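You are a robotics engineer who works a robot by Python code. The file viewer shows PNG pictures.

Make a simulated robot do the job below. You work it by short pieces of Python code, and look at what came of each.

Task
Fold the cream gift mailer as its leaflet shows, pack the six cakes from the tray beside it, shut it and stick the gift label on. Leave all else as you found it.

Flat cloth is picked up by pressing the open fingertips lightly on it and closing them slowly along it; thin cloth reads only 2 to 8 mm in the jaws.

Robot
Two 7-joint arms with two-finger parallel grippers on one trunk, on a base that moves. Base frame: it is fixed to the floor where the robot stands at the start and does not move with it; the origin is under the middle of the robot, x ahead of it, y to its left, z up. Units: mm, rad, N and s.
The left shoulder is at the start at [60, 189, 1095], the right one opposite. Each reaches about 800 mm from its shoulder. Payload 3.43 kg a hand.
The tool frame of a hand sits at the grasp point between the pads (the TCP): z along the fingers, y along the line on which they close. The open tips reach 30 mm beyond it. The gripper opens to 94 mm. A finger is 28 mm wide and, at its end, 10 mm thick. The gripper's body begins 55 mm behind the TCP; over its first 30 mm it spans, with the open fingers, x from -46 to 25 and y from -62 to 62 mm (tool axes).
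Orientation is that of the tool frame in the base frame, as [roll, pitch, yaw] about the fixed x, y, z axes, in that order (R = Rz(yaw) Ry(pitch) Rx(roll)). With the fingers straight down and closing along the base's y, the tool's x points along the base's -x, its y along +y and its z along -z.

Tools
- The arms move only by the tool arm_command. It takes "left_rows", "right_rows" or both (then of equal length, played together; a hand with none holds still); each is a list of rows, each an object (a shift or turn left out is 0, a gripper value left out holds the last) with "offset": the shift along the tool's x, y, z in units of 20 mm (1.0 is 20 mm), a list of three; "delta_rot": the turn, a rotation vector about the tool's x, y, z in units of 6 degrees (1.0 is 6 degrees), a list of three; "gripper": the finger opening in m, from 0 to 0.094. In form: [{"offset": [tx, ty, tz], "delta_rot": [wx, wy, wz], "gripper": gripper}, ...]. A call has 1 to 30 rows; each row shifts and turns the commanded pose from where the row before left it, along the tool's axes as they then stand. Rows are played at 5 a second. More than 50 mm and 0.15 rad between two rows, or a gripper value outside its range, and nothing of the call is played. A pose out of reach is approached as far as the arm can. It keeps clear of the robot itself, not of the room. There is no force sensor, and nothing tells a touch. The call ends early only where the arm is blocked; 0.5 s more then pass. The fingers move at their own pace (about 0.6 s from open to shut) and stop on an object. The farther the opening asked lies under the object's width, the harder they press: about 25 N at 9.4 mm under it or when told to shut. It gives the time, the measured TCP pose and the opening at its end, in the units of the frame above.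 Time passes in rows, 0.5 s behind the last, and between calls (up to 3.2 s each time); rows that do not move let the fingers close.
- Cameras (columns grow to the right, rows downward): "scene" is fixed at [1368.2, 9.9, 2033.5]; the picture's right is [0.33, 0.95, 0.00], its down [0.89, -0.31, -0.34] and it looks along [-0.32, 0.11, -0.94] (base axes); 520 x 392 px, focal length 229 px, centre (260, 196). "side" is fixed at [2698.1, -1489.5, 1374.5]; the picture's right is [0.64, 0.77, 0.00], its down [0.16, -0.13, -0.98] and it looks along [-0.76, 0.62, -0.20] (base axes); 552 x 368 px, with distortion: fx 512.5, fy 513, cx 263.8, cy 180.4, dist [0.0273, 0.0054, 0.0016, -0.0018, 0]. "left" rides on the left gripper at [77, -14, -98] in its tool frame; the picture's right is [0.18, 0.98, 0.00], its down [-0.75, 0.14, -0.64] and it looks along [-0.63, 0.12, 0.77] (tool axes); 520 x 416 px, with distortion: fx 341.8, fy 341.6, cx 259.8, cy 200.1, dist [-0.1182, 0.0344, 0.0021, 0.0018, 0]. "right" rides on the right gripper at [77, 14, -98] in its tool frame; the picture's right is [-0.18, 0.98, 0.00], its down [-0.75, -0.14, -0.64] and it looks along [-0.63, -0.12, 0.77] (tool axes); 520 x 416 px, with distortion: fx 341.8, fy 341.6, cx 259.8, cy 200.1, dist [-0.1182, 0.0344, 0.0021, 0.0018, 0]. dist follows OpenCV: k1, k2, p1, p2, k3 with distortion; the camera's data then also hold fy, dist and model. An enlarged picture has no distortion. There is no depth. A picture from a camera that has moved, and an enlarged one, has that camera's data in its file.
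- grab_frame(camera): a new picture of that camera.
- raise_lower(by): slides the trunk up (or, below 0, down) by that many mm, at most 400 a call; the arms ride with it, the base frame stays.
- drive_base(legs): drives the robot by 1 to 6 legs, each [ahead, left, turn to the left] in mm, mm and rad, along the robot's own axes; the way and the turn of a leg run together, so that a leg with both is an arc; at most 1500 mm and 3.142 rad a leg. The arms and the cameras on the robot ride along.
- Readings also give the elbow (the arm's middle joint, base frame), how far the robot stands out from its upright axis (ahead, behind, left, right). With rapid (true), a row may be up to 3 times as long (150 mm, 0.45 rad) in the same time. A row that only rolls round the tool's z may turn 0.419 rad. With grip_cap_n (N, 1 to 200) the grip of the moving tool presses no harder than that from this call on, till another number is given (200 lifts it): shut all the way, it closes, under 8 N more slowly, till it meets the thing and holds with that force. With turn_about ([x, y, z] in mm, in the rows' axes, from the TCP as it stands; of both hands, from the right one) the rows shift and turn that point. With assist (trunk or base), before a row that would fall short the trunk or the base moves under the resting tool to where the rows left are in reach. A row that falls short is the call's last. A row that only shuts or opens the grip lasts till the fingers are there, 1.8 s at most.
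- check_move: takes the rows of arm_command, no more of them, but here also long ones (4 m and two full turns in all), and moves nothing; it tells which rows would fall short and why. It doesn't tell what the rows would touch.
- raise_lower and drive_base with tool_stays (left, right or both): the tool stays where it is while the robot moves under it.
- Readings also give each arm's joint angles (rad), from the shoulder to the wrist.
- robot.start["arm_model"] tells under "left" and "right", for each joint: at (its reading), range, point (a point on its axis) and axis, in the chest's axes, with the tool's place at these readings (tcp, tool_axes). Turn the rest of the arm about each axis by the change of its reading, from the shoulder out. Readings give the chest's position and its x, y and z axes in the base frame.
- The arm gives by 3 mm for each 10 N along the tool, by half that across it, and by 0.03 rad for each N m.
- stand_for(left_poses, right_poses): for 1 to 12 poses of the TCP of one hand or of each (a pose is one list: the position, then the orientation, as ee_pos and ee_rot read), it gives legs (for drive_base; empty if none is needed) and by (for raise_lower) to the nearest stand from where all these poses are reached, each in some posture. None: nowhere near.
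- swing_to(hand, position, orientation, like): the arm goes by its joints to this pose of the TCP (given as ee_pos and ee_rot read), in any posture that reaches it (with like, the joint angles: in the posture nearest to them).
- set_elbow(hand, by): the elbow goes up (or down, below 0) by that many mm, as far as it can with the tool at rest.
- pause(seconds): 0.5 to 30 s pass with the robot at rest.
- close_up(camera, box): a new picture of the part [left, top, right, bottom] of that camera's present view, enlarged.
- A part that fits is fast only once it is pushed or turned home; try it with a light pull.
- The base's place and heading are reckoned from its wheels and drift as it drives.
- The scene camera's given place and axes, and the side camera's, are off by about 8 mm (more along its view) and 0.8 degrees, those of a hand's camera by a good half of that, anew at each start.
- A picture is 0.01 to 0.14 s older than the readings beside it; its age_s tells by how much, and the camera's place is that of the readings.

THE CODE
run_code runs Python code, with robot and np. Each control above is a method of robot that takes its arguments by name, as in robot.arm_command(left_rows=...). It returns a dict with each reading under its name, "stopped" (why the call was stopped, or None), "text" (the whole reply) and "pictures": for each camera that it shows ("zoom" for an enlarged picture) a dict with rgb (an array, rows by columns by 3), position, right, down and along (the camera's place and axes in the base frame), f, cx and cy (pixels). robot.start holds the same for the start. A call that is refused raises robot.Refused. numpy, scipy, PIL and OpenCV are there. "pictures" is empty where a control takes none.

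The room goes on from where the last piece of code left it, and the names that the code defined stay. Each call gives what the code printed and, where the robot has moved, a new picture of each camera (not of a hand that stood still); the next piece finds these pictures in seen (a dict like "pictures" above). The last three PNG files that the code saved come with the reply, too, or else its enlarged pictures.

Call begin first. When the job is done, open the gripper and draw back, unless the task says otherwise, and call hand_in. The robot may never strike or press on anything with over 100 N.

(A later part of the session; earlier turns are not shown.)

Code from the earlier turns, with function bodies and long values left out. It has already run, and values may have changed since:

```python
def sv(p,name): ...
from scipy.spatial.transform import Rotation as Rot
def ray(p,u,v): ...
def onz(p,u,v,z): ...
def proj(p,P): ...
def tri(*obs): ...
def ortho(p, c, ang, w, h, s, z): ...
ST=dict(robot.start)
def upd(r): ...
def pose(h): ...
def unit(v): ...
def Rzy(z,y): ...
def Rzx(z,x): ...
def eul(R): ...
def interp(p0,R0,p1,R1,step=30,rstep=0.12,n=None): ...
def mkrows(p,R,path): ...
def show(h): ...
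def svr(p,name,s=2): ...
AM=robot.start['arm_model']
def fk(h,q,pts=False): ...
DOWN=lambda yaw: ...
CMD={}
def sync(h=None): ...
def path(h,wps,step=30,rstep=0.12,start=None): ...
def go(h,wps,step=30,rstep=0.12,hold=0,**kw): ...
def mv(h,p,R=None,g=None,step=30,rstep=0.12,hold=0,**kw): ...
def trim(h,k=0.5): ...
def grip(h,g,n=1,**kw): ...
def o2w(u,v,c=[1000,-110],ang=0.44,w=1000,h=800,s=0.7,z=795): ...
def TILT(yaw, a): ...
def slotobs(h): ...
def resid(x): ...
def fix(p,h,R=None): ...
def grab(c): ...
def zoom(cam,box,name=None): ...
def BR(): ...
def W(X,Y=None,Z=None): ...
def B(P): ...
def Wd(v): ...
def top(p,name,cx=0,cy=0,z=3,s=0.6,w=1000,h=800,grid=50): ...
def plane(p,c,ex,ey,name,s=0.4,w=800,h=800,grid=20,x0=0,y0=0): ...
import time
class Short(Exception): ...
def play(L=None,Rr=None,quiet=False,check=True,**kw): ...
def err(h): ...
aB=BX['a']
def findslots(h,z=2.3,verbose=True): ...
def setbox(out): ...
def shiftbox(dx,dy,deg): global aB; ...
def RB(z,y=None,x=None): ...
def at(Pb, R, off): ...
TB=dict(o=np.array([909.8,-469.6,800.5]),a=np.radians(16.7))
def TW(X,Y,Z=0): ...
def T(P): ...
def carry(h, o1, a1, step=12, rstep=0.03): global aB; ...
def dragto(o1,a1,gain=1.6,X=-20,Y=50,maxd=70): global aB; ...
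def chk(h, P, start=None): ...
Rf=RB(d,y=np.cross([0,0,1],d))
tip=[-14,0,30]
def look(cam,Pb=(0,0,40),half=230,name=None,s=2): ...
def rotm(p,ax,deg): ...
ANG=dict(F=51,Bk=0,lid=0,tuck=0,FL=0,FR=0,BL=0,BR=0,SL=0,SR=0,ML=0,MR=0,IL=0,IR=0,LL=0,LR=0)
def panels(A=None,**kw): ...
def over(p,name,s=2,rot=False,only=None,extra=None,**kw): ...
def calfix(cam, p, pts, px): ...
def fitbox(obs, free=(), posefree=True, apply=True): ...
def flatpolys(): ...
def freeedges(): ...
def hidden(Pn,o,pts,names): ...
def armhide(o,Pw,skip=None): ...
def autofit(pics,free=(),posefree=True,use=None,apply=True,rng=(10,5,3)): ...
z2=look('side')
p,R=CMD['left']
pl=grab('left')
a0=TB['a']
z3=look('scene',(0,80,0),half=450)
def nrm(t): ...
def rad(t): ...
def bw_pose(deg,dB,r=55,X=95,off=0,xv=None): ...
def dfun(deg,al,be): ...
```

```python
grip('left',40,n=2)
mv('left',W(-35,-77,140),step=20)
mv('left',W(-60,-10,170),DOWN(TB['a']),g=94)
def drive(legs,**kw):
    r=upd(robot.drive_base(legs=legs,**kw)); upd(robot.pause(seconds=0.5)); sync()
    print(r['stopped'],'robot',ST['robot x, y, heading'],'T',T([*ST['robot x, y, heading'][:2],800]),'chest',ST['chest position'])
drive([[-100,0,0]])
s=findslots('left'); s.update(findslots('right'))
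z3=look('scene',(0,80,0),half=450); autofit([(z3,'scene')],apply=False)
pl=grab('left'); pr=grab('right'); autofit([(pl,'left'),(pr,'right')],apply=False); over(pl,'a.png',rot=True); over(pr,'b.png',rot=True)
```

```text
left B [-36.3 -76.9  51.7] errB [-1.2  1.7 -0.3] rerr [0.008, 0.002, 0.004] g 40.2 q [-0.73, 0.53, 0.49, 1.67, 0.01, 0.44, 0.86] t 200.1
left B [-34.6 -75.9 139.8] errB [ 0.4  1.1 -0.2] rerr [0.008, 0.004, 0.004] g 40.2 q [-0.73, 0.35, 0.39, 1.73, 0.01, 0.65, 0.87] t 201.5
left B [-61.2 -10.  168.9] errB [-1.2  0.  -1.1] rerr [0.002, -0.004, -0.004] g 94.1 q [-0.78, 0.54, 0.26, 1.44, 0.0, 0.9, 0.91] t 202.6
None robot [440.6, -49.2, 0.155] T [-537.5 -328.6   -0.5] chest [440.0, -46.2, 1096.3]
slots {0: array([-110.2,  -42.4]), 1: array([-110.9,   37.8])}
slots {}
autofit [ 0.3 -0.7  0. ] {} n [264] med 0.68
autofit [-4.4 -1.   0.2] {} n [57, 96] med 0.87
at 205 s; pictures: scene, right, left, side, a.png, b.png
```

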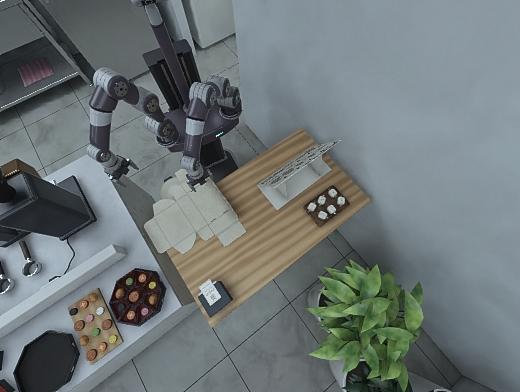

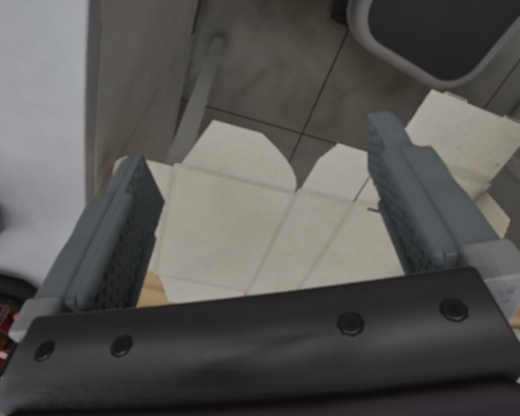

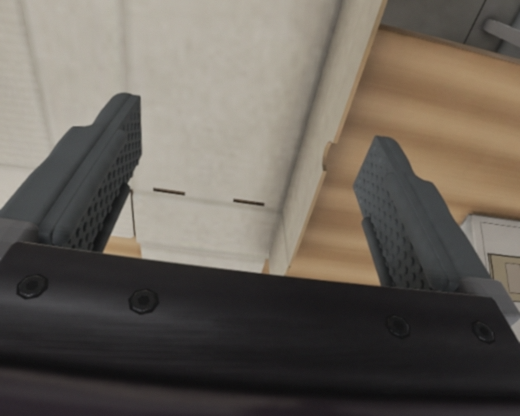

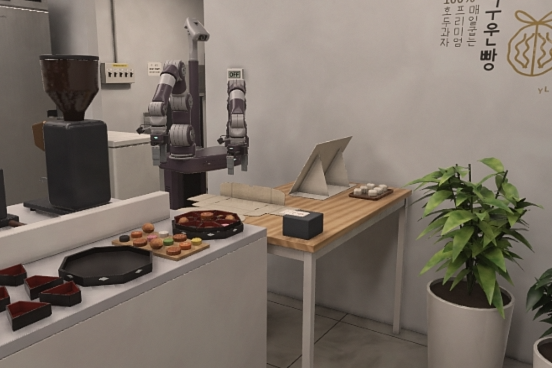

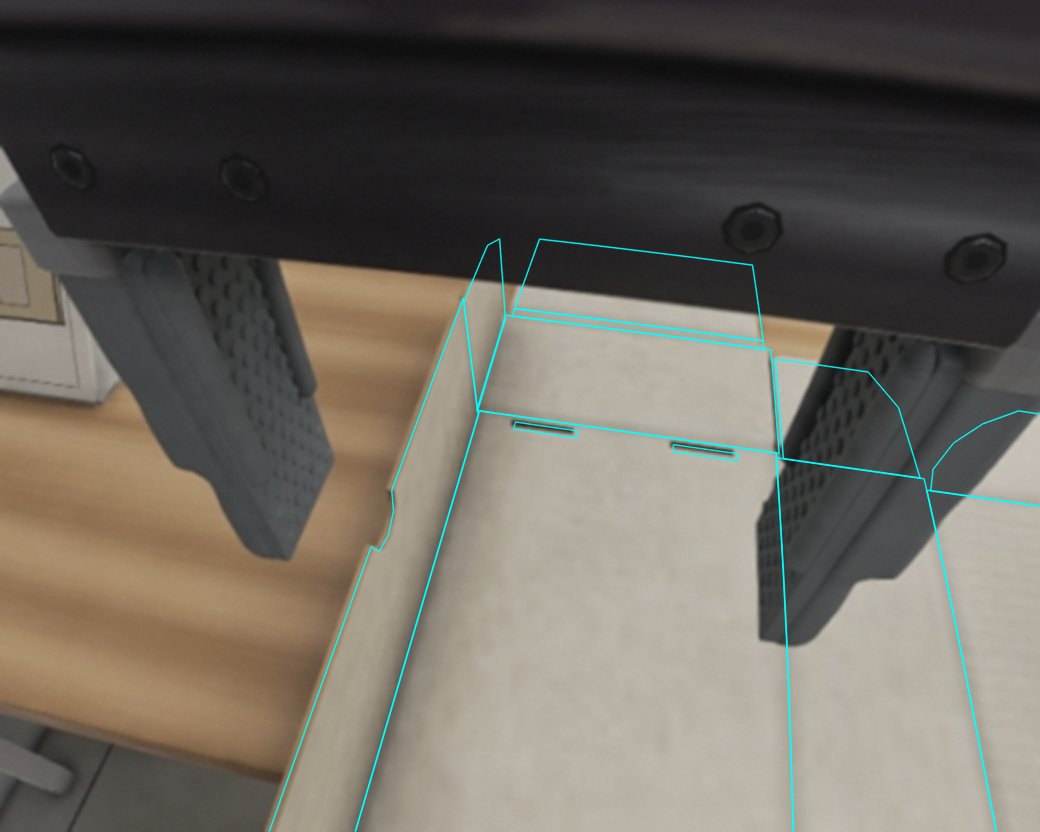

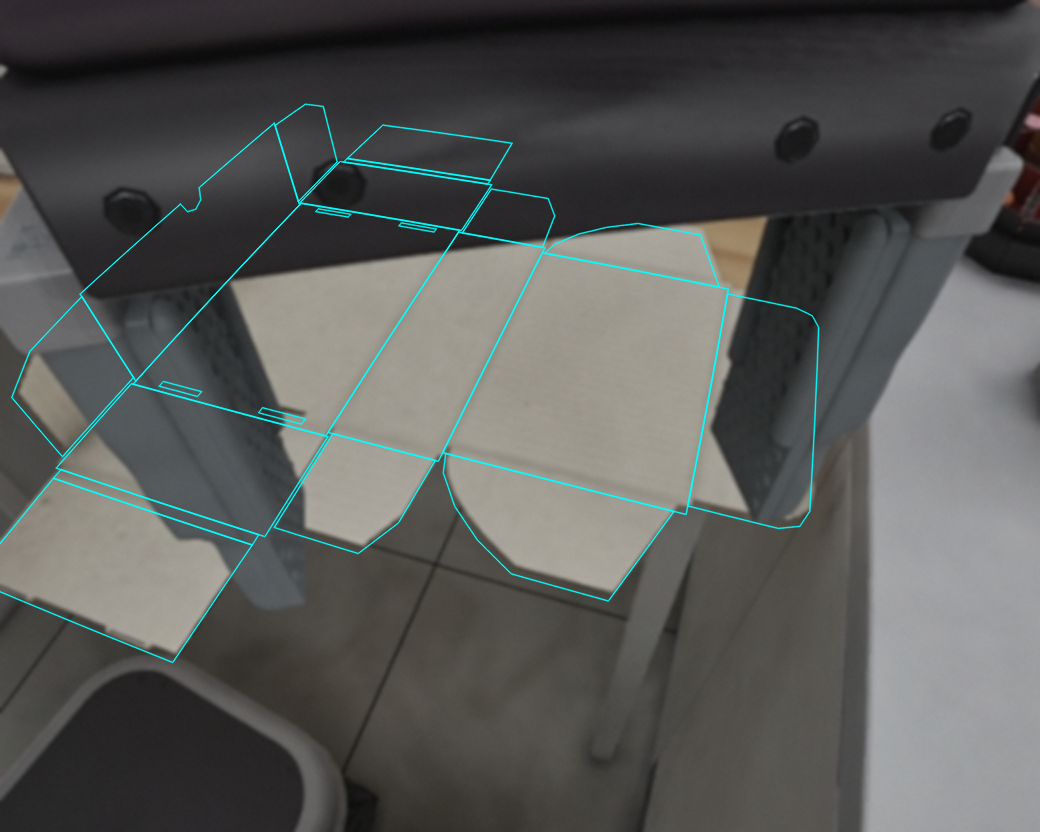

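```python
shiftbox(-2.5,-1.5,0)
def fkj(h,q,dz=0,base=None):
    m=AM[h]; Rr=np.eye(3); t=np.zeros(3); P=[];A=[]
    for i in range(7):
        a=AX[h][i]; c=PT[h][i]; P.append(Rr@c+t); A.append(Rr@a)
        th=q[i]-m['at'][i]; K=np.array([[0,-a[2],a[1]],[a[2],0,-a[0]],[-a[1],a[0],0]]); Ri=np.eye(3)+np.sin(th)*K+(1-np.cos(th))*K@K
        t=Rr@(c-Ri@c)+t; Rr=Rr@Ri
    p=Rr@np.array(m['tcp'])+t; R=Rr@TA[h]
    C,c=base if base else (CH(),np.array(ST['chest position'])+[0,0,dz])
    return C@p+c,C@R,np.array(P)@C.T+c,np.array(A)@C.T
def CH():
    U,_,Vt=np.linalg.svd(np.array(ST['chest axes']).T); return U@Vt
AX={h:[unit(a) for a in AM[h]['axis']] for h in AM}; PT={h:np.array(AM[h]['point']) for h in AM}
TA={h:Rot.from_matrix(np.array(AM[h]['tool_axes']).T).as_matrix() for h in AM}
LIM=np.array(AM['left']['range']); MID=LIM.mean(1); HALF=(LIM[:,1]-LIM[:,0])/2
def ik(h,p,R,q0,dz=0,base=None,it=60):
    q=np.array(q0,float); base=base or (CH(),np.array(ST['chest position'])+[0,0,dz])
    for k in range(it):
        pp,RR,P,A=fkj(h,q,base=base)
        e=np.r_[(p-pp)/200,Rot.from_matrix(R@RR.T).as_rotvec()]
        J=np.r_[np.cross(A,pp-P).T/200,A.T]
        Ji=J.T@np.linalg.inv(J@J.T+1e-3*np.eye(6)); u=(q-MID)/HALF
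        dq=Ji@e-(np.eye(7)-Ji@J)@(u**5/HALF)*(0.3 if k<it-10 else 0)
        dq*=min(1,0.3/max(abs(dq).max(),1e-9)); q=np.clip(q+dq,LIM[:,0],LIM[:,1])
        if k>12 and abs(dq).max()<1e-3: break
    pp,RR,P,A=fkj(h,q,base=base)
    return q,np.linalg.norm(p-pp)+200*np.linalg.norm(Rot.from_matrix(R@RR.T).as_rotvec())
def margin(q): return float(np.min(np.minimum(q-LIM[:,0],LIM[:,1]-q)[[0,4,5,6]]))
def track(h,wps,dz=0,base=None,seeds=None,verbose=False):
    out=[]
    for s in seeds or [[0,.5,.6,1.5,a,b,c] for a in(-1.5,0,1.5) for b in(-1,.6) for c in(-2,0,2)]:
        q,e=ik(h,*wps[0][:2],s,dz,base,it=100)
        if e>3 or any(abs(q-o[2][0])[[0,4,5,6]].max()<0.3 for o in out): continue
        Q=[q];E=[e]
        for a,b in zip(wps[:-1],wps[1:]):
            for p,R in interp(*a[:2],*b[:2],step=60,rstep=0.3): q,e=ik(h,p,R,q,dz,base,it=30); E.append(e)
            Q.append(q)
        out.append((max(E),min(margin(q) for q in Q),Q))
    out.sort(key=lambda o:(o[0]>3,-o[1] if o[0]<=3 else o[0]))
    if verbose:
        for o in out: print(' err',round(o[0],1),'margin',round(o[1],2),np.round(o[2][0],2).tolist(),np.round(o[2][-1],2).tolist())
    return out
t0=time.time()
for al0,be0,al1,be1 in[(24,20,40,25),(24,30,40,25),(24,20,35,10),(24,30,45,35)]:
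    wps=[]
    for deg in [0,20,40,60,80,100,120,135]:
        k=min(1,deg/100); wps.append(bw_pose(deg,dfun(deg,al0+(al1-al0)*k,be0+(be1-be0)*k)))
    print(al0,be0,al1,be1,[T(p-205*R[:,2]).round().tolist() for p,R in wps[::2]]); o=track('right',wps,verbose=True)
print(time.time()-t0, T(fkj('right',ST['right_joint angles'])[2][0]),T(fkj('left',ST['left_joint angles'])[2][0]))
```

```text
box moved -2.5 -1.5 0 -> [ 881.1 -128.6  800.5] -73.24984226731944
24 20 40 25 [[-132.0, -223.0, -107.0], [-77.0, -210.0, -14.0], [-91.0, -194.0, 104.0], [-188.0, -186.0, 193.0]]
 err 0.0 margin 0.07 [1.1, 1.73, 0.36, 1.36, -1.72, -1.94, -0.34] [0.62, 0.14, 1.08, 2.16, -0.87, -0.98, -2.35]
24 30 40 25 [[-97.0, -210.0, -101.0], [-64.0, -203.0, 2.0], [-91.0, -193.0, 111.0], [-188.0, -186.0, 193.0]]
 err 0.0 margin 0.12 [1.1, 1.75, 0.25, 1.36, -1.83, -1.89, -0.22] [0.62, 0.14, 1.08, 2.16, -0.87, -0.98, -2.35]
24 20 35 10 [[-132.0, -223.0, -107.0], [-94.0, -219.0, -23.0], [-104.0, -211.0, 70.0], [-174.0, -207.0, 151.0]]
 err 0.0 margin 0.07 [1.1, 1.73, 0.36, 1.36, -1.72, -1.94, -0.34] [0.83, 0.27, 1.16, 2.01, -1.18, -1.14, -2.52]
24 30 45 35 [[-97.0, -210.0, -101.0], [-54.0, -194.0, 7.0], [-82.0, -176.0, 130.0], [-194.0, -166.0, 216.0]]
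 err 0.0 margin 0.12 [1.1, 1.75, 0.25, 1.36, -1.83, -1.89, -0.22] [0.48, 0.08, 1.0, 2.22, -0.71, -0.82, -2.2]
4.259286403656006 [-345.8 -296.9  196. ] [-719.8 -244.1  196.4]
at 205 s; pictures: none, as the robot has not moved
```

```python
def bwp(deg,**kw):
    k=min(1,max(0,deg)/100); return bw_pose(deg,dfun(deg,24+16*k,30-5*k),**kw)
mv('left',W(0,5,130),DOWN(aB),rstep=0.14); trim('left')
mv('left',W(0,5,45),step=25,hold=1); mv('left',W(0,5,24),step=7,hold=1)
p0,R0=bwp(0); pre=p0-R0[:,2]*150+[0,0,-8]; hi=pre.copy(); hi[2]=800+180
print(T(pre),B(pre+30*R0[:,2]))
o=track('right',[(hi,R0),(pre,R0),(p0,R0),bwp(45),bwp(90),bwp(135)],verbose=True)
Rh=Rzx(unit(R0[:,2]*[1,1,0]+[0,0,-0.3]),[0,0,-1])
o=track('right',[(hi,Rh),(pre+[0,0,100],Rh),(pre,R0),(p0,R0),bwp(45),bwp(90),bwp(135)],verbose=True)
grip('right',0)
print(chk('right',path('right',[(hi,Rh),(pre+[0,0,100],Rh),(pre,R0),(p0,R0),bwp(45),bwp(90),bwp(135)],step=60,rstep=0.25)))
```

```text
left B [  0.1   4.4 129. ] errB [ 0.1 -0.6 -1. ] rerr [-0.007, 0.003, -0.005] g 94.1 q [-0.75, 0.77, 0.22, 1.22, -0.0, 0.94, -0.68] t 207.7
left B [ 1.6  4.8 44.4] errB [ 1.6 -0.2 -0.6] rerr [-0.003, -0.001, 0.002] g 94.1 q [-0.76, 0.91, 0.29, 1.17, -0.0, 0.78, -0.67] t 209.0
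left B [ 0.3  5.4 32.5] errB [0.3 0.4 8.5] rerr [0.0, -0.001, 0.001] g 94.1 q [-0.75, 0.94, 0.29, 1.15, 0.0, 0.76, -0.68] t 209.9
[-122.7 -165.4  -88.8] [211.8 198.  -78. ]
 err 1.7 margin 0.0 [1.53, 1.11, 0.17, 1.92, -2.21, -1.9, -0.05] [0.62, 0.14, 1.07, 2.15, -0.87, -0.97, -2.34]
 err 2.1 margin 0.0 [1.54, 0.53, 0.41, 1.97, -2.25, -1.4, 0.19] [0.62, 0.14, 1.07, 2.15, -0.87, -0.97, -2.34]
right B [261.5 249.9 230.3] errB [ 2.8 -0.2  1.6] rerr [-0.0, 0.007, -0.002] g 0.0 q [1.04, -0.02, 0.24, 2.12, 0.01, 0.8, -1.7] t 211.5
right hand would fall short: row 4, 5, 6, 7, 8, 9, 10, 11, 12, 13, 14, 15, 16, 17, 18, 19, 20, 21, 22, 23, 24, 25 (row 4: joint 6 at its end (1 is at the shoulder); short by 11.0 mm and 0.227 rad; another posture of the arm reaches the last pose; with assist the robot looks for a place from which the rows are in reach)
at 212 s; pictures: scene, right, left, side
```

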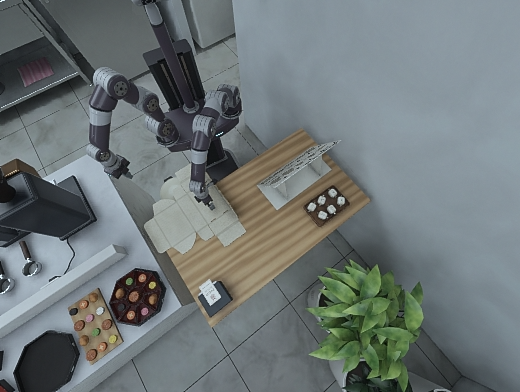

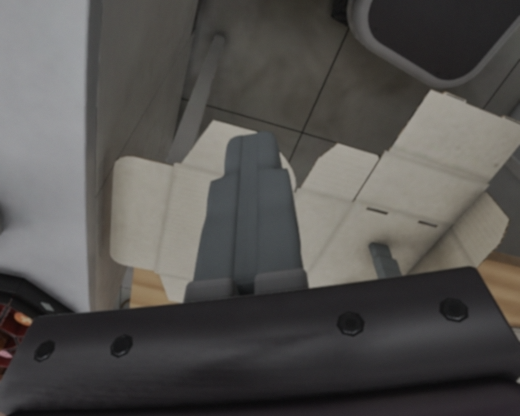

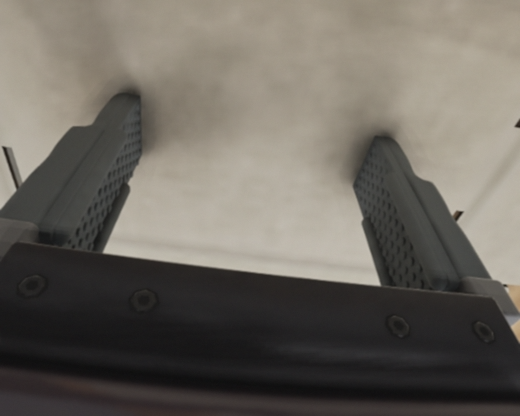

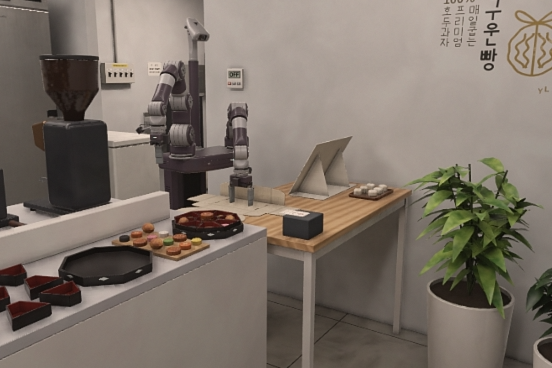

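```python
tipo=[-14,0,30]
Rh=Rzx(unit(R0[:,2]*[1,1,0]+[0,0,-0.2]),[0,0,-1])
hi=at([205,150,190],Rh,tipo)
appr=[(hi,Rh),(at([208,145,40],Rh,tipo),Rh),(at([208,145,-55],R0,tipo),R0),(at([130,132,-35],R0,tipo),R0),bwp(0,off=6)]
o=track('right',appr+[bwp(45),bwp(90),bwp(135)],verbose=True)
def preview(h,q1):
    q0=np.array(ST[h+'_joint angles'])
    for t in np.linspace(0,1,6):
        p,R,P,A=fkj(h,q0+(q1-q0)*t); print(' tip',T(p+30*R[:,2]),'wrist',T(P[5]),'elbow',T(P[3]),'cam',T(p+R@[90,0,-98]))
preview('right',o[0][2][0])
```

```text
err 0.0 margin 0.11 [1.56, 0.44, 0.58, 2.02, -2.24, -1.42, 0.08] [0.62, 0.14, 1.07, 2.16, -0.88, -0.97, -2.34]
 tip [ -84.8 -191.3  201. ] wrist [ -83.9 -193.2  436. ] elbow [-285.4 -275.3  600.5] cam [ -40.4 -270.9  328.2]
 tip [  19.6 -229.   174.3] wrist [ -63.  -217.4  394. ] elbow [-247.7 -271.5  587.2] cam [  10.3 -303.4  311.7]
 tip [  71.3 -206.9  153.9] wrist [ -50.5 -245.9  351. ] elbow [-211.4 -275.7  569.2] cam [  45.9 -307.8  270.8]
 tip [  43.4 -153.   129.9] wrist [ -47.1 -276.6  308. ] elbow [-178.3 -287.4  546.9] cam [  47.9 -289.5  206.3]
 tip [ -58.2 -117.1  128.1] wrist [ -53.1 -307.3  265.9] elbow [-150.1 -305.5  520.8] cam [  -6.2 -264.   141.5]
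 tip [-183.2 -136.9  176.3] wrist [ -68.1 -335.8  225.6] elbow [-128.1 -328.8  491.5] cam [-111.1 -261.6  115.1]
at 212 s; pictures: none, as the robot has not moved
```

```python
def swing(h,p,R,like=None):
    kw={} if like is None else {'like':[float(v) for v in like]}
    r=upd(robot.swing_to(hand=h,position=[float(v) for v in p],orientation=eul(R),**kw)); upd(robot.pause(seconds=0.5))
    CMD[h]=(np.array(p,float),R); print(r['stopped']); err(h)
    if np.linalg.norm(pose(h)[0]-p)>8: sync(h); raise Short('swing short')
swing('right',hi+[0,0,20],Rh,o[0][2][0])
print(chk('right',path('right',appr[1:]+[bwp(d) for d in(15,30,45,60,75,90,105,120,135)],step=60,rstep=0.25)))
```

```text
None
right B [233.9 165.  202.7] errB [ 1.  -1.2  0.1] rerr [0.0, -0.003, -0.002] g 0.0 q [1.56, 0.42, 0.48, 2.11, -2.25, -1.44, 0.11] t 215.2
every row is in reach
at 215 s; pictures: scene, right, side
```

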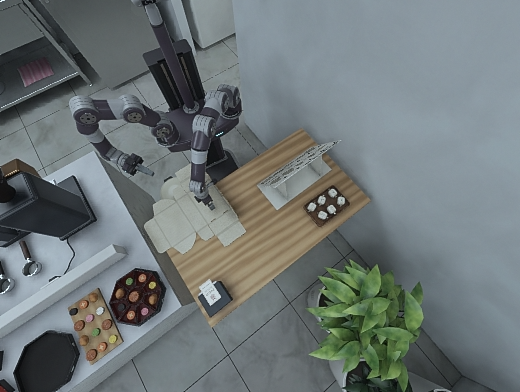

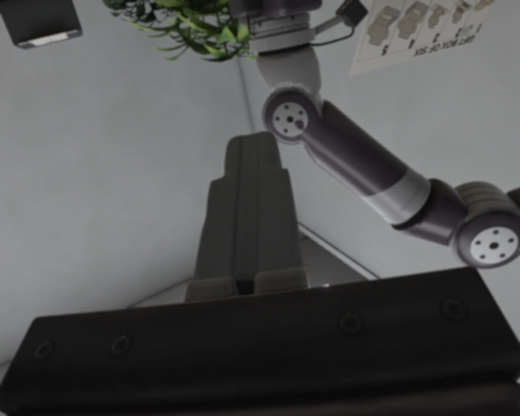

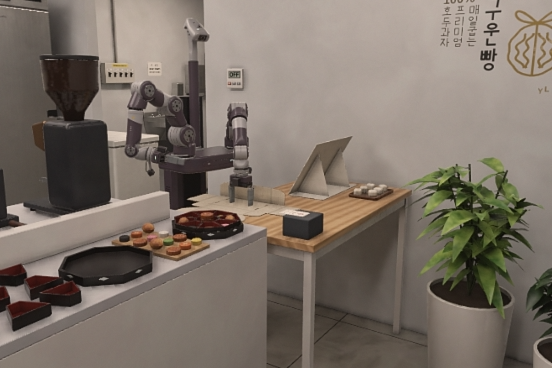

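```python
go('right',appr[1:3],step=25,hold=1)
go('right',appr[3:4],step=15,hold=1)
pr=grab('right'); over(pr,'a.png',rot=True)
z3=look('scene',(0,80,0),half=450); over(z3,'b.png')
```

```text
right B [227.6 156.3 -78.9] errB [-0.3 -0.2 -0. ] rerr [-0.002, 0.003, 0.005] g 0.0 q [1.52, 1.78, 0.52, 0.92, -2.21, -1.9, -0.06] t 218.0
right B [149.3 144.  -58.3] errB [-0.6  0.5  0.6] rerr [-0.002, 0.003, 0.003] g 0.0 q [1.22, 1.67, 0.58, 1.03, -1.93, -1.9, -0.14] t 219.9
at 220 s; pictures: scene, right, side, a.png, b.png
```

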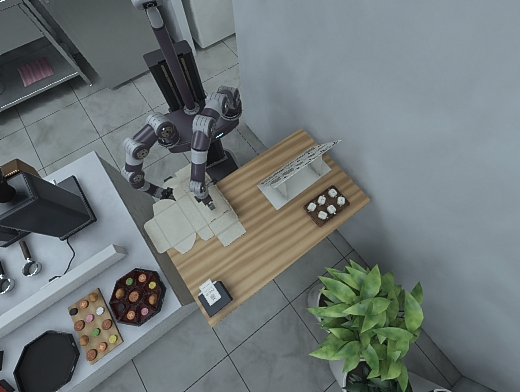

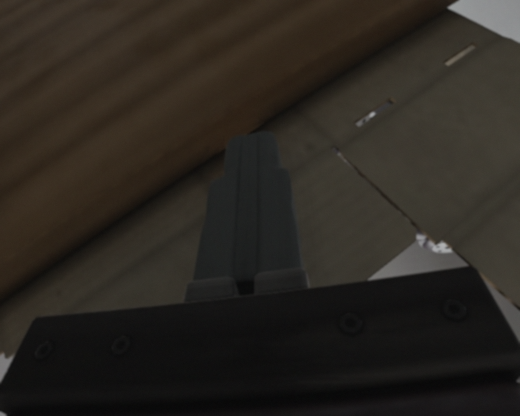

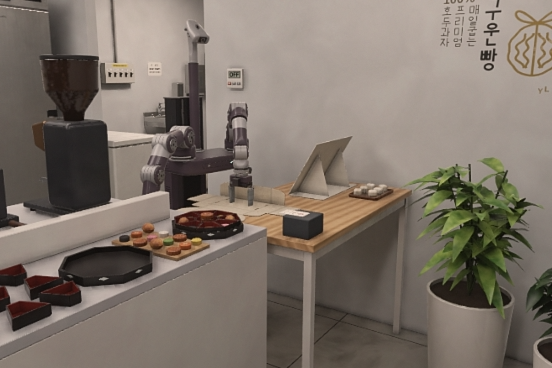

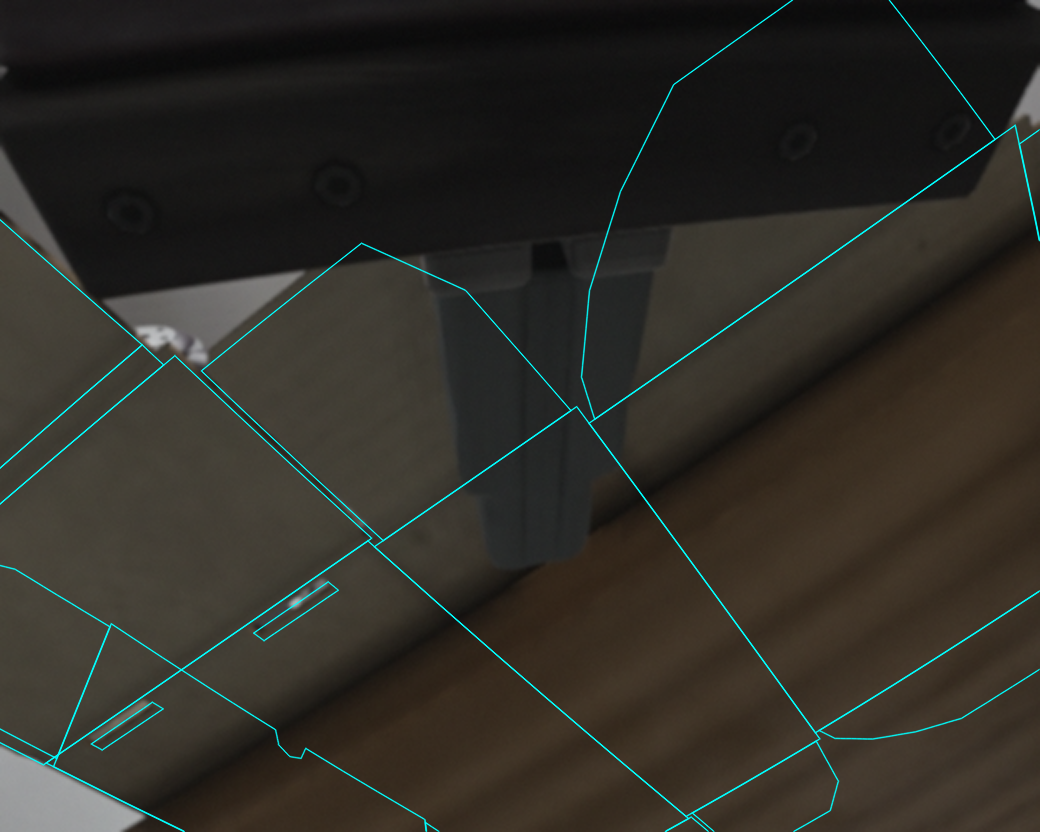

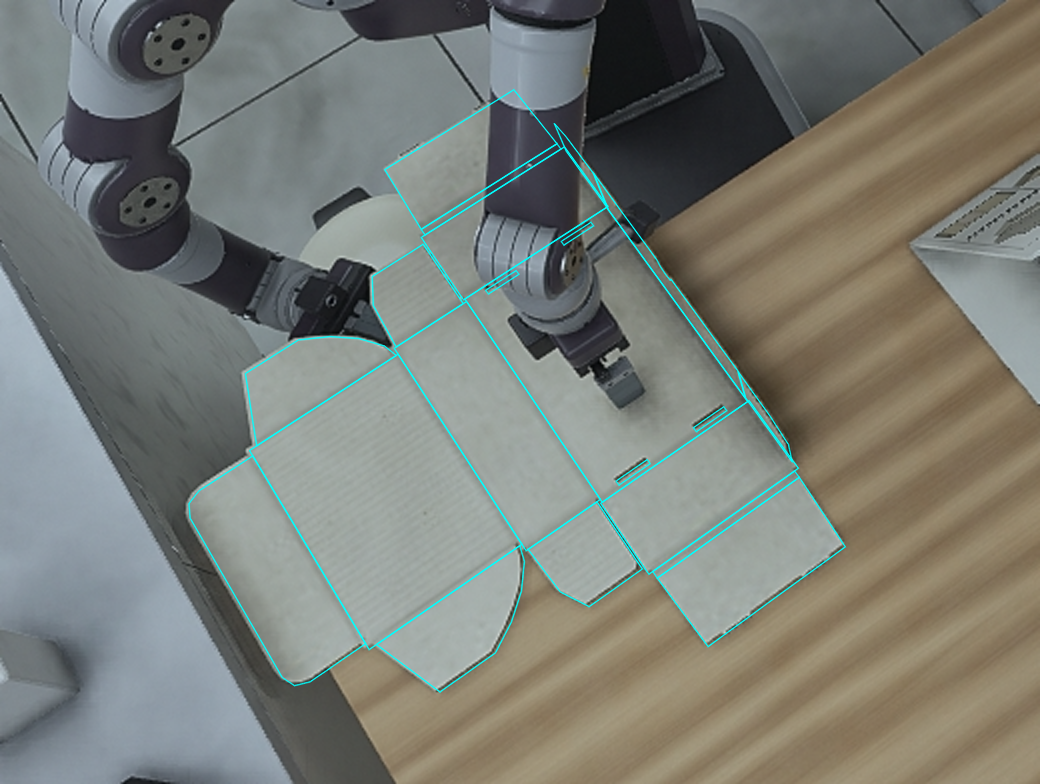

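```python
go('right',[bwp(0,off=8,X=98)],step=10,quiet=True)
go('right',[bwp(d,X=max(90,98-d/3)) for d in(0,5,10,20,30,40,45)],step=8,rstep=0.07,hold=2); err('left')
ANG['Bk']=46
def both(free=(),half=330,c=(0,30,60),rng=(10,5,3),posefree=True,save=True,use=None,apply=True):
    global z2,z3
    z2=look('side',c,half=half); z3=look('scene',c,half=half*1.25)
    autofit([(z2,'side'),(z3,'scene')],free,rng=rng,posefree=posefree,use=use,apply=apply)
    if save: over(z2,'a.png'); over(z3,'b.png')
both(['Bk','lid'],rng=(20,10,5,3))
```

```text
right B [108.5 142.9  26. ] errB [1.  0.4 1.2] rerr [0.0, -0.003, -0.006] g 0.0 q [1.09, 1.04, 0.78, 1.38, -1.9, -1.59, -0.74] t 224.9
left B [ 0.2  5.7 32.5] errB [0.2 0.7 8.5] rerr [0.002, -0.001, 0.001] g 94.1 q [-0.75, 0.95, 0.2, 1.23, 0.0, 0.76, -0.68] t 224.9
autofit [2.2 0.1 0. ] {'Bk': 43.0, 'lid': -1.2} n [202, 271] med 0.82
box moved 2.2 0.1 0.05 -> [ 879.  -129.4  800.5] -73.20392940883075
at 225 s; pictures: scene, right, side, a.png, b.png
```

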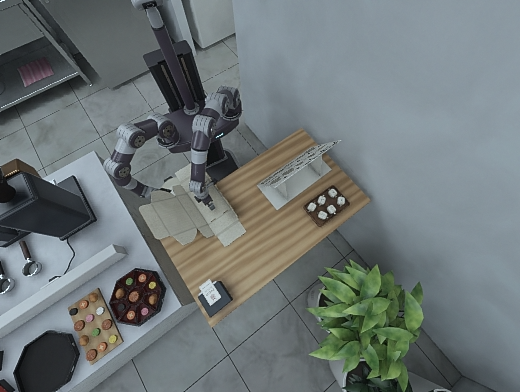

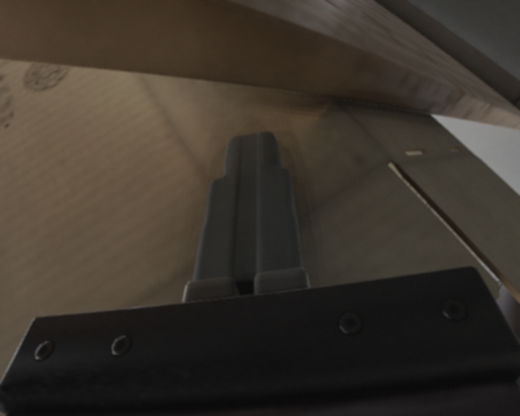

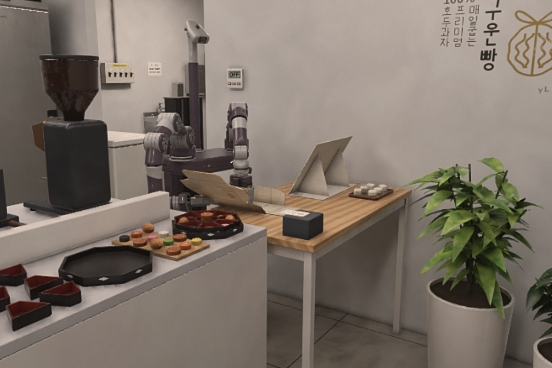

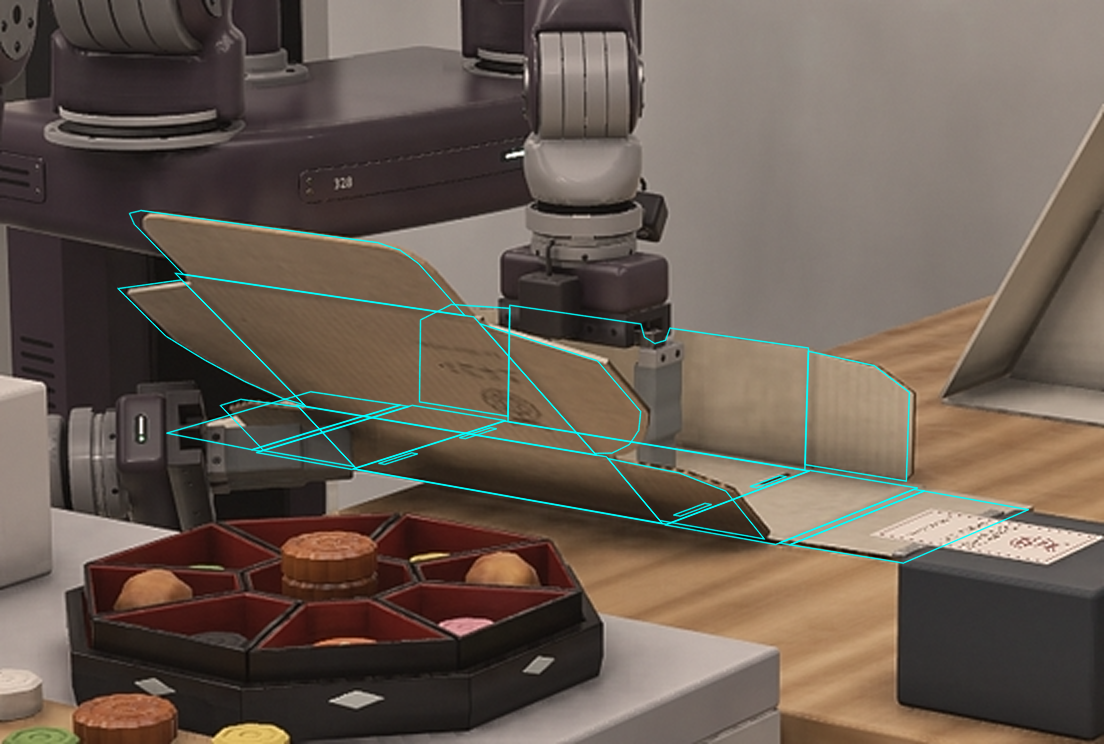

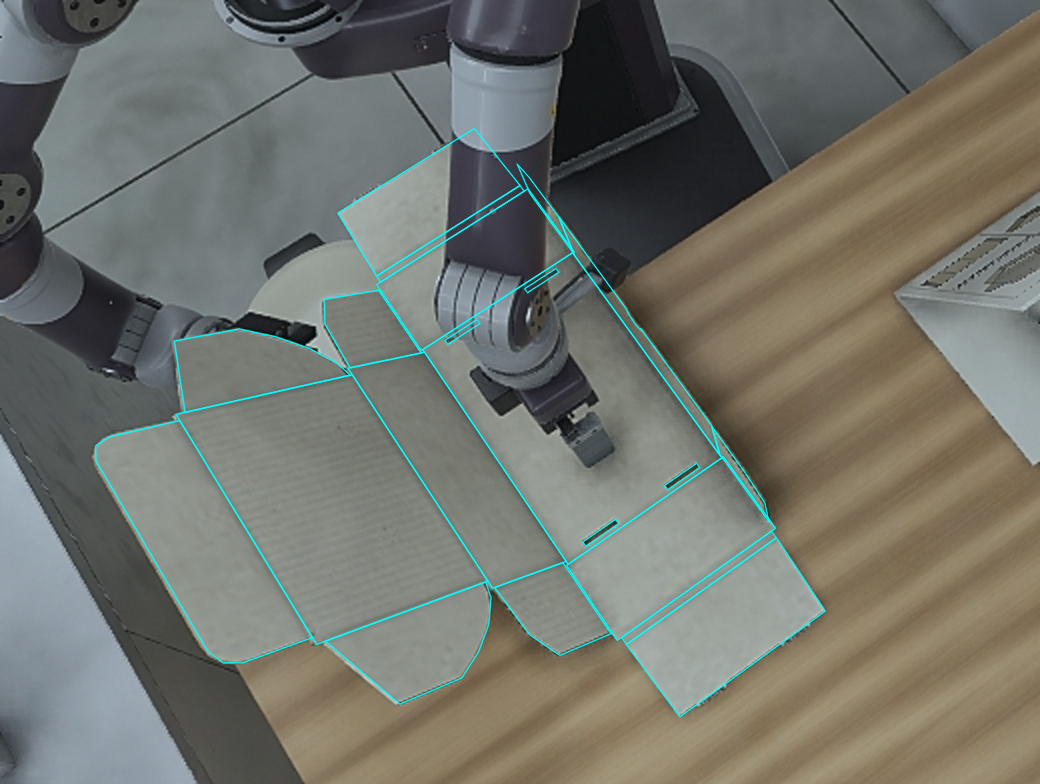

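```python
go('right',[bwp(d,X=90) for d in(55,65,75,85)],step=8,rstep=0.07,hold=1)
tl=np.radians(25); Rl=RB([0,np.sin(tl),-np.cos(tl)],y=[-1,0,0])
# pivot about the fingertips' near edge
piv=[14,0,30]; p,R=CMD['left']; c=p+R@piv
P=[(c+[0,0,1.0*i/8]-Q@piv,Q,None) for i,(_,Q) in enumerate(interp(p,R,p,Rl,n=8),1)]
play(L=P+[P[-1]])
go('right',[bwp(d,X=90) for d in(95,105,113)],step=8,rstep=0.07,hold=2); err('left')
ANG['Bk']=112
both(['Bk','lid'],rng=(20,10,5,3))
```

```text
right B [104.8 114.7  61. ] errB [-0.2  1.3  0.8] rerr [0.001, -0.001, -0.001] g 0.0 q [1.02, 0.56, 0.93, 1.68, -1.83, -1.25, -1.27] t 228.0
left B [-2.8 -7.8 34.9] errB [-0.5  1.4  6.7] rerr [0.008, 0.001, -0.005] g 94.0 q [-0.6, 0.64, 0.58, 1.37, 0.95, 0.4, -1.69] t 230.1
right B [105.8  83.   72.7] errB [1.8 0.9 2.1] rerr [0.006, 0.004, -0.004] g 0.0 q [0.87, 0.17, 1.09, 1.92, -1.52, -0.99, -1.71] t 232.1
left B [-2.9 -8.1 34.8] errB [-0.6  1.1  6.6] rerr [0.007, 0.001, -0.005] g 94.0 q [-0.6, 0.64, 0.58, 1.37, 0.95, 0.4, -1.69] t 232.1
autofit [-2.4  0.3 -0.6] {'Bk': 110.3, 'lid': -1.7} n [237, 255] med 1.01
box moved -2.4 0.3 -0.65 -> [ 881.3 -129.   800.5] -73.85370295504396
at 232 s; pictures: scene, right, left, side, a.png, b.png
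```

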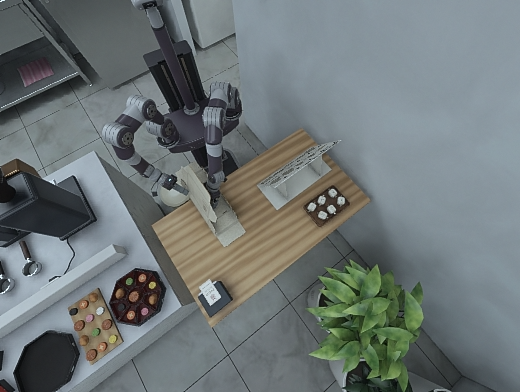

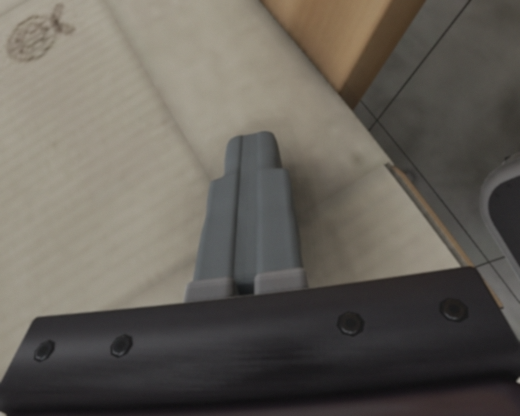

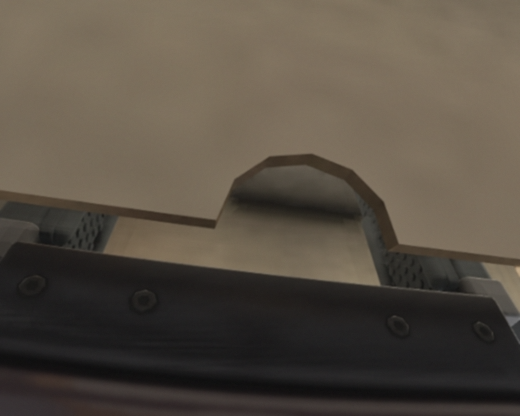

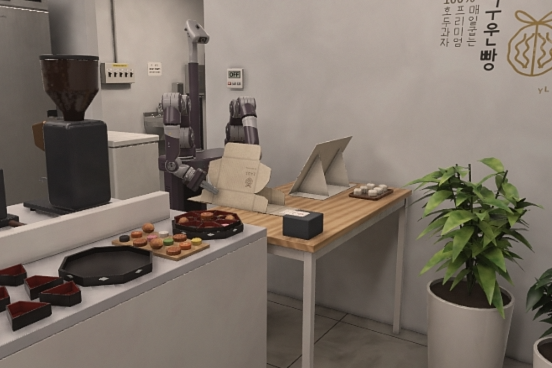

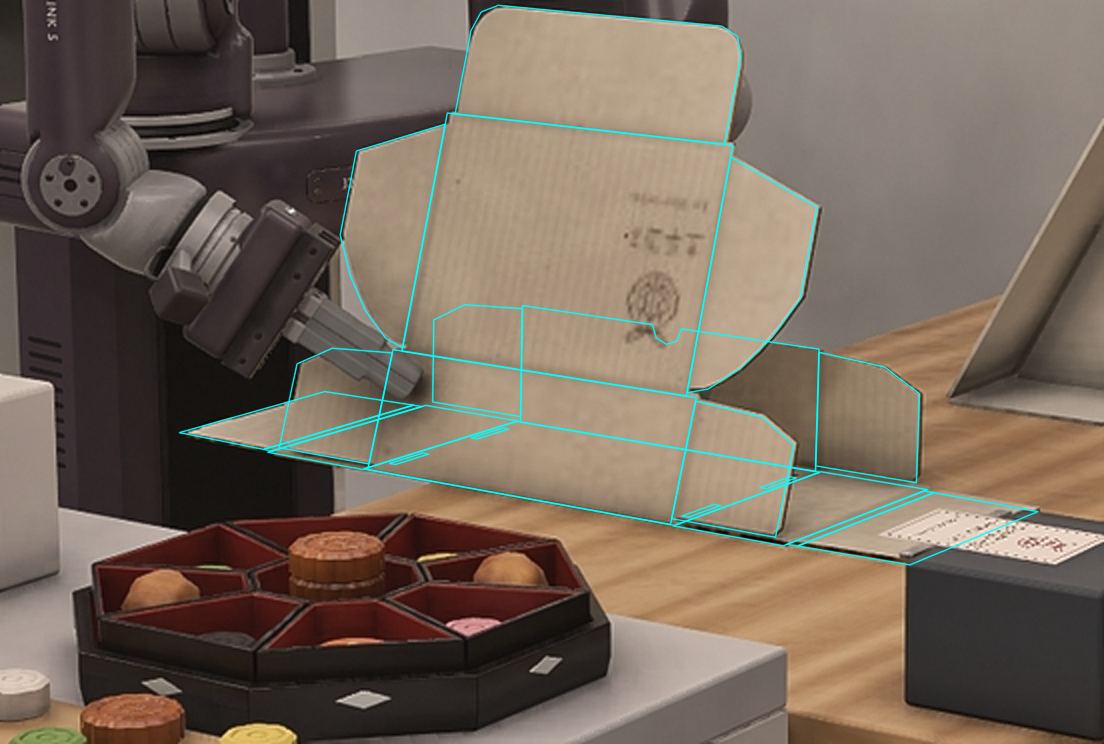

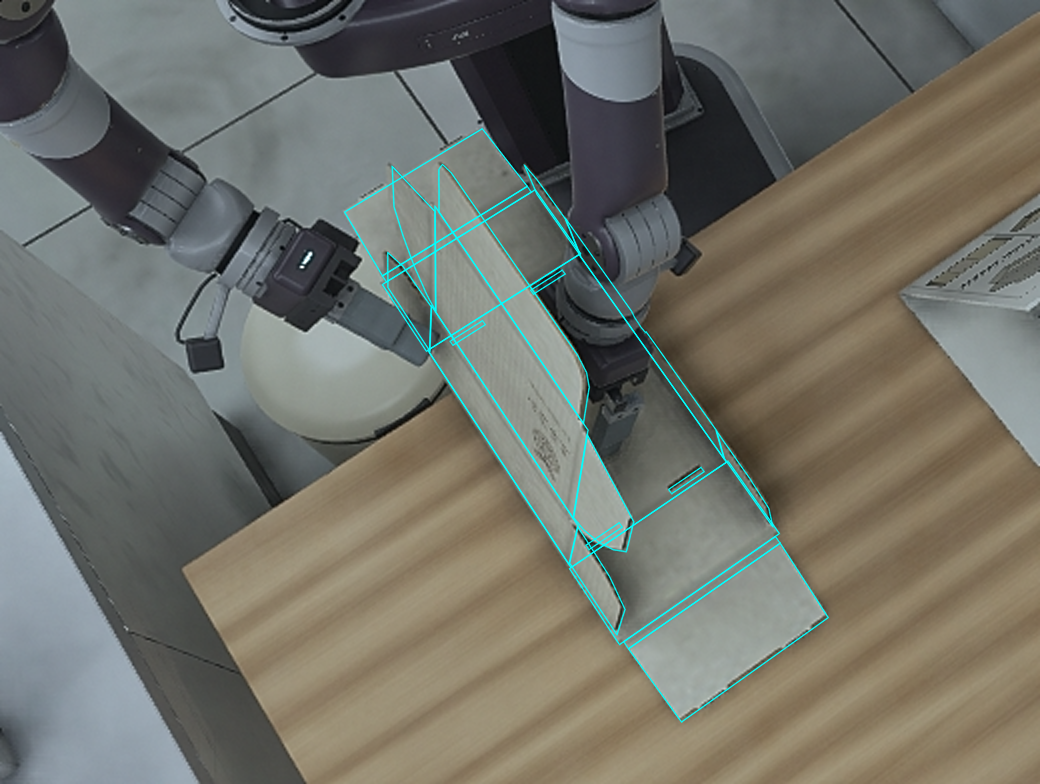

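```python
go('right',[bwp(d,X=88) for d in(117,121)],step=8,rstep=0.07,hold=2)
ANG['Bk']=118; both(['Bk','lid'],save=False)
go('right',[bwp(d,X=88) for d in(105,90,75,62)],step=12,rstep=0.1,hold=3)
ANG['Bk']=77; both(['Bk','lid'],rng=(25,12,5,3))
```

```text
right B [101.6  72.9  72.5] errB [-0.4  0.5  1.6] rerr [0.002, 0.009, -0.001] g 0.0 q [0.78, 0.04, 1.16, 1.97, -1.33, -0.94, -1.87] t 233.2
autofit [-0.2 -0.3 -0.1] {'Bk': 118.2, 'lid': -0.9} n [241, 230] med 0.9
box moved -0.2 -0.3 -0.08 -> [ 881.4 -128.7  800.5] -73.93803393774154
right B [104.9 133.6  43. ] errB [0.3 0.6 0.8] rerr [-0.002, 0.002, 0.001] g 0.0 q [1.07, 0.84, 0.85, 1.5, -1.89, -1.46, -0.96] t 236.9
autofit [ 0.6 -0.4  0.1] {'Bk': 73.7, 'lid': -0.9} n [224, 268] med 0.87
box moved 0.6 -0.4 0.15 -> [ 880.8 -128.5  800.5] -73.79115462602176
at 237 s; pictures: scene, right, side, a.png, b.png
```

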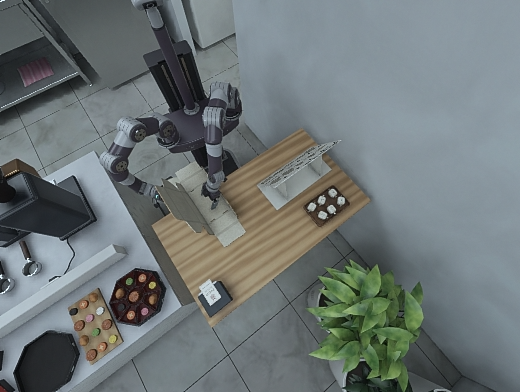

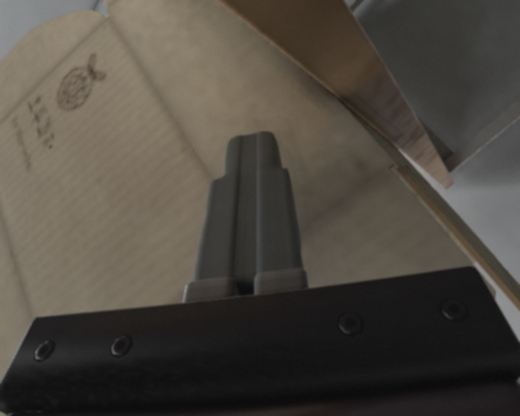

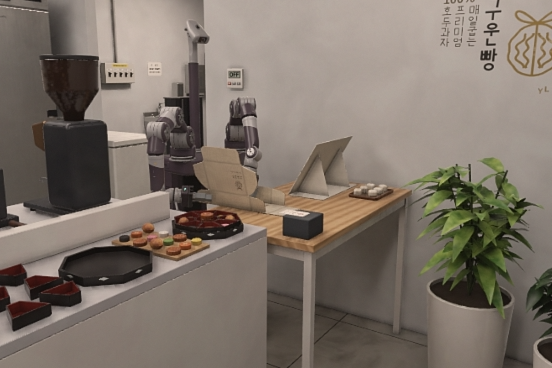

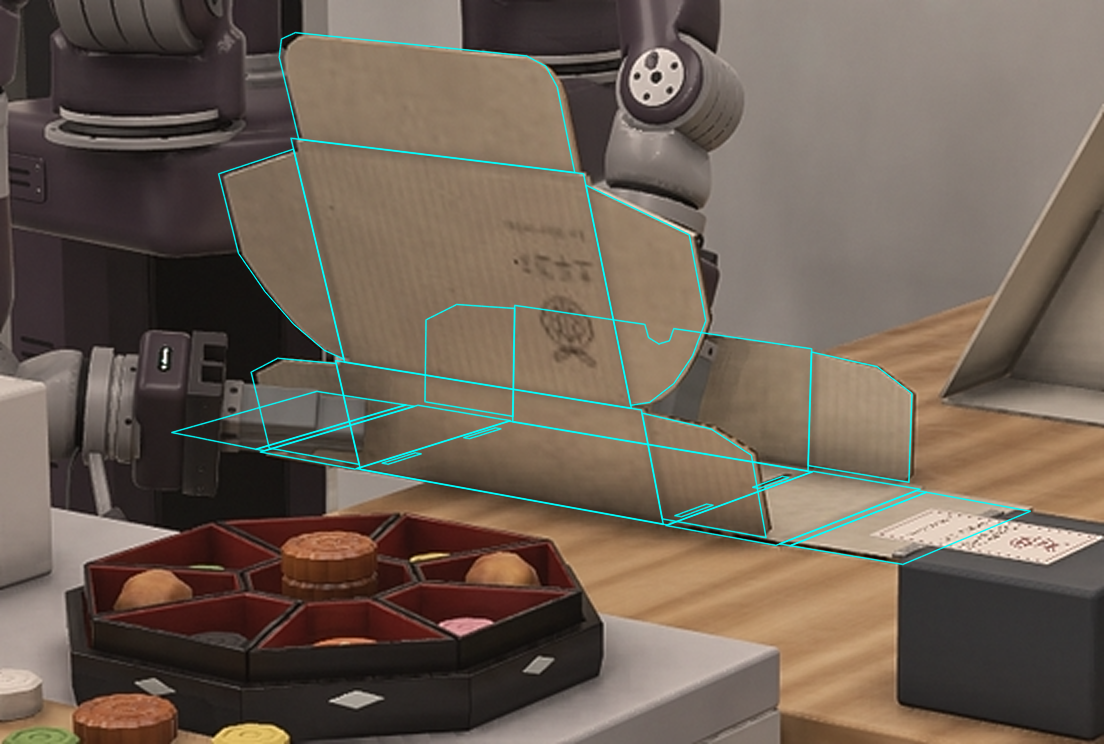

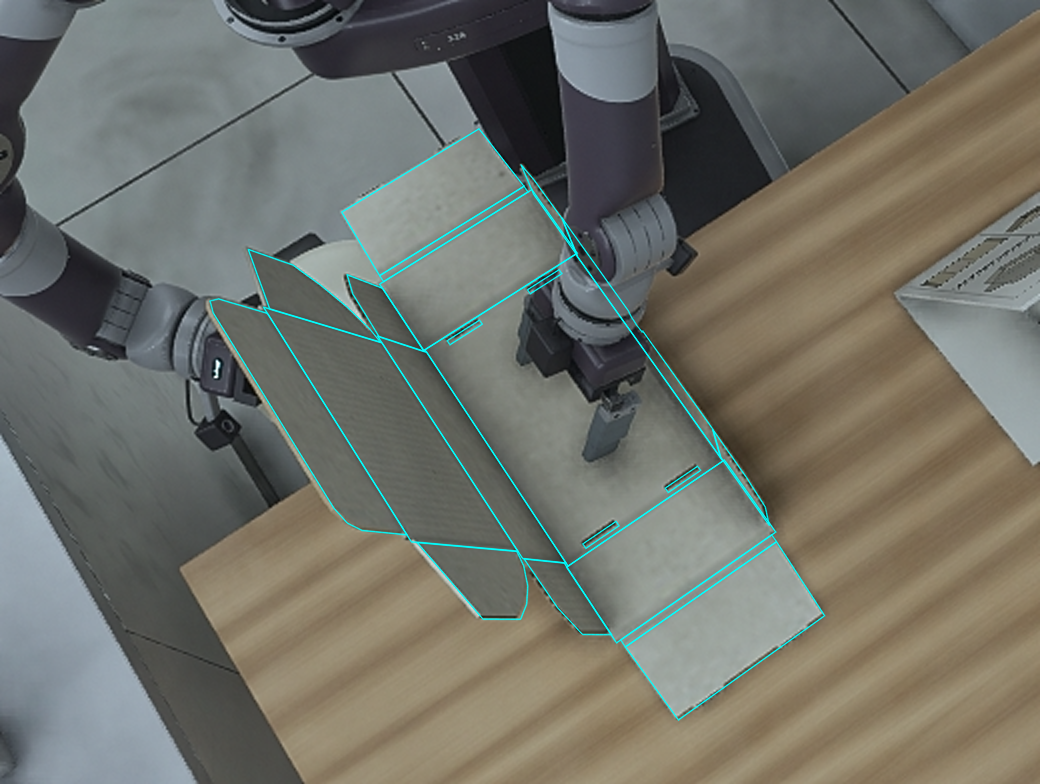

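```python
p,R=CMD['left']
tl=np.radians(30); Rl=RB([0,np.sin(tl),-np.cos(tl)],y=[-1,0,0])
go('left',[(p+[0,0,20],R),(at([0,0,100],R,[0,0,30]),R),(at([15,-105,100],Rl,[-14,0,30]),Rl),(at([15,-95,18],Rl,[-14,0,30]),Rl)],step=20,hold=1); trim('left')
mv('left',at([15,-80,17],Rl,[-14,0,30]),step=6,hold=1)
def bwq(deg,X=50,r=58):
    return bw_pose(deg,dfun(deg,40+max(0,min(1,(deg-70)/50))*5,25),X=X,r=r)
print(chk('right',path('right',[bwq(66,X=80),bwq(68)]+[bwq(d) for d in(80,95,110,125,135)],step=40,rstep=0.2)))
both(['Bk','F'])
```

```text
left B [  16.6 -123.    36.2] errB [ 1.6 -0.9 -0.8] rerr [0.002, -0.004, -0.002] g 94.1 q [-0.35, 0.28, 0.99, 1.49, 1.33, 0.48, -2.33] t 240.8
left B [  15.3 -106.5   34.2] errB [ 0.3  0.6 -1.8] rerr [0.0, -0.002, 0.0] g 94.1 q [-0.39, 0.32, 0.97, 1.46, 1.33, 0.47, -2.29] t 242.0
every row is in reach
autofit [ 0.5 -0.7  0.1] {'Bk': 73.6, 'F': 86.9} n [225, 297] med 0.83
box moved 0.5 -0.7 0.07 -> [ 880.1 -128.   800.5] -73.71627085650034
at 242 s; pictures: scene, left, side, a.png, b.png
```

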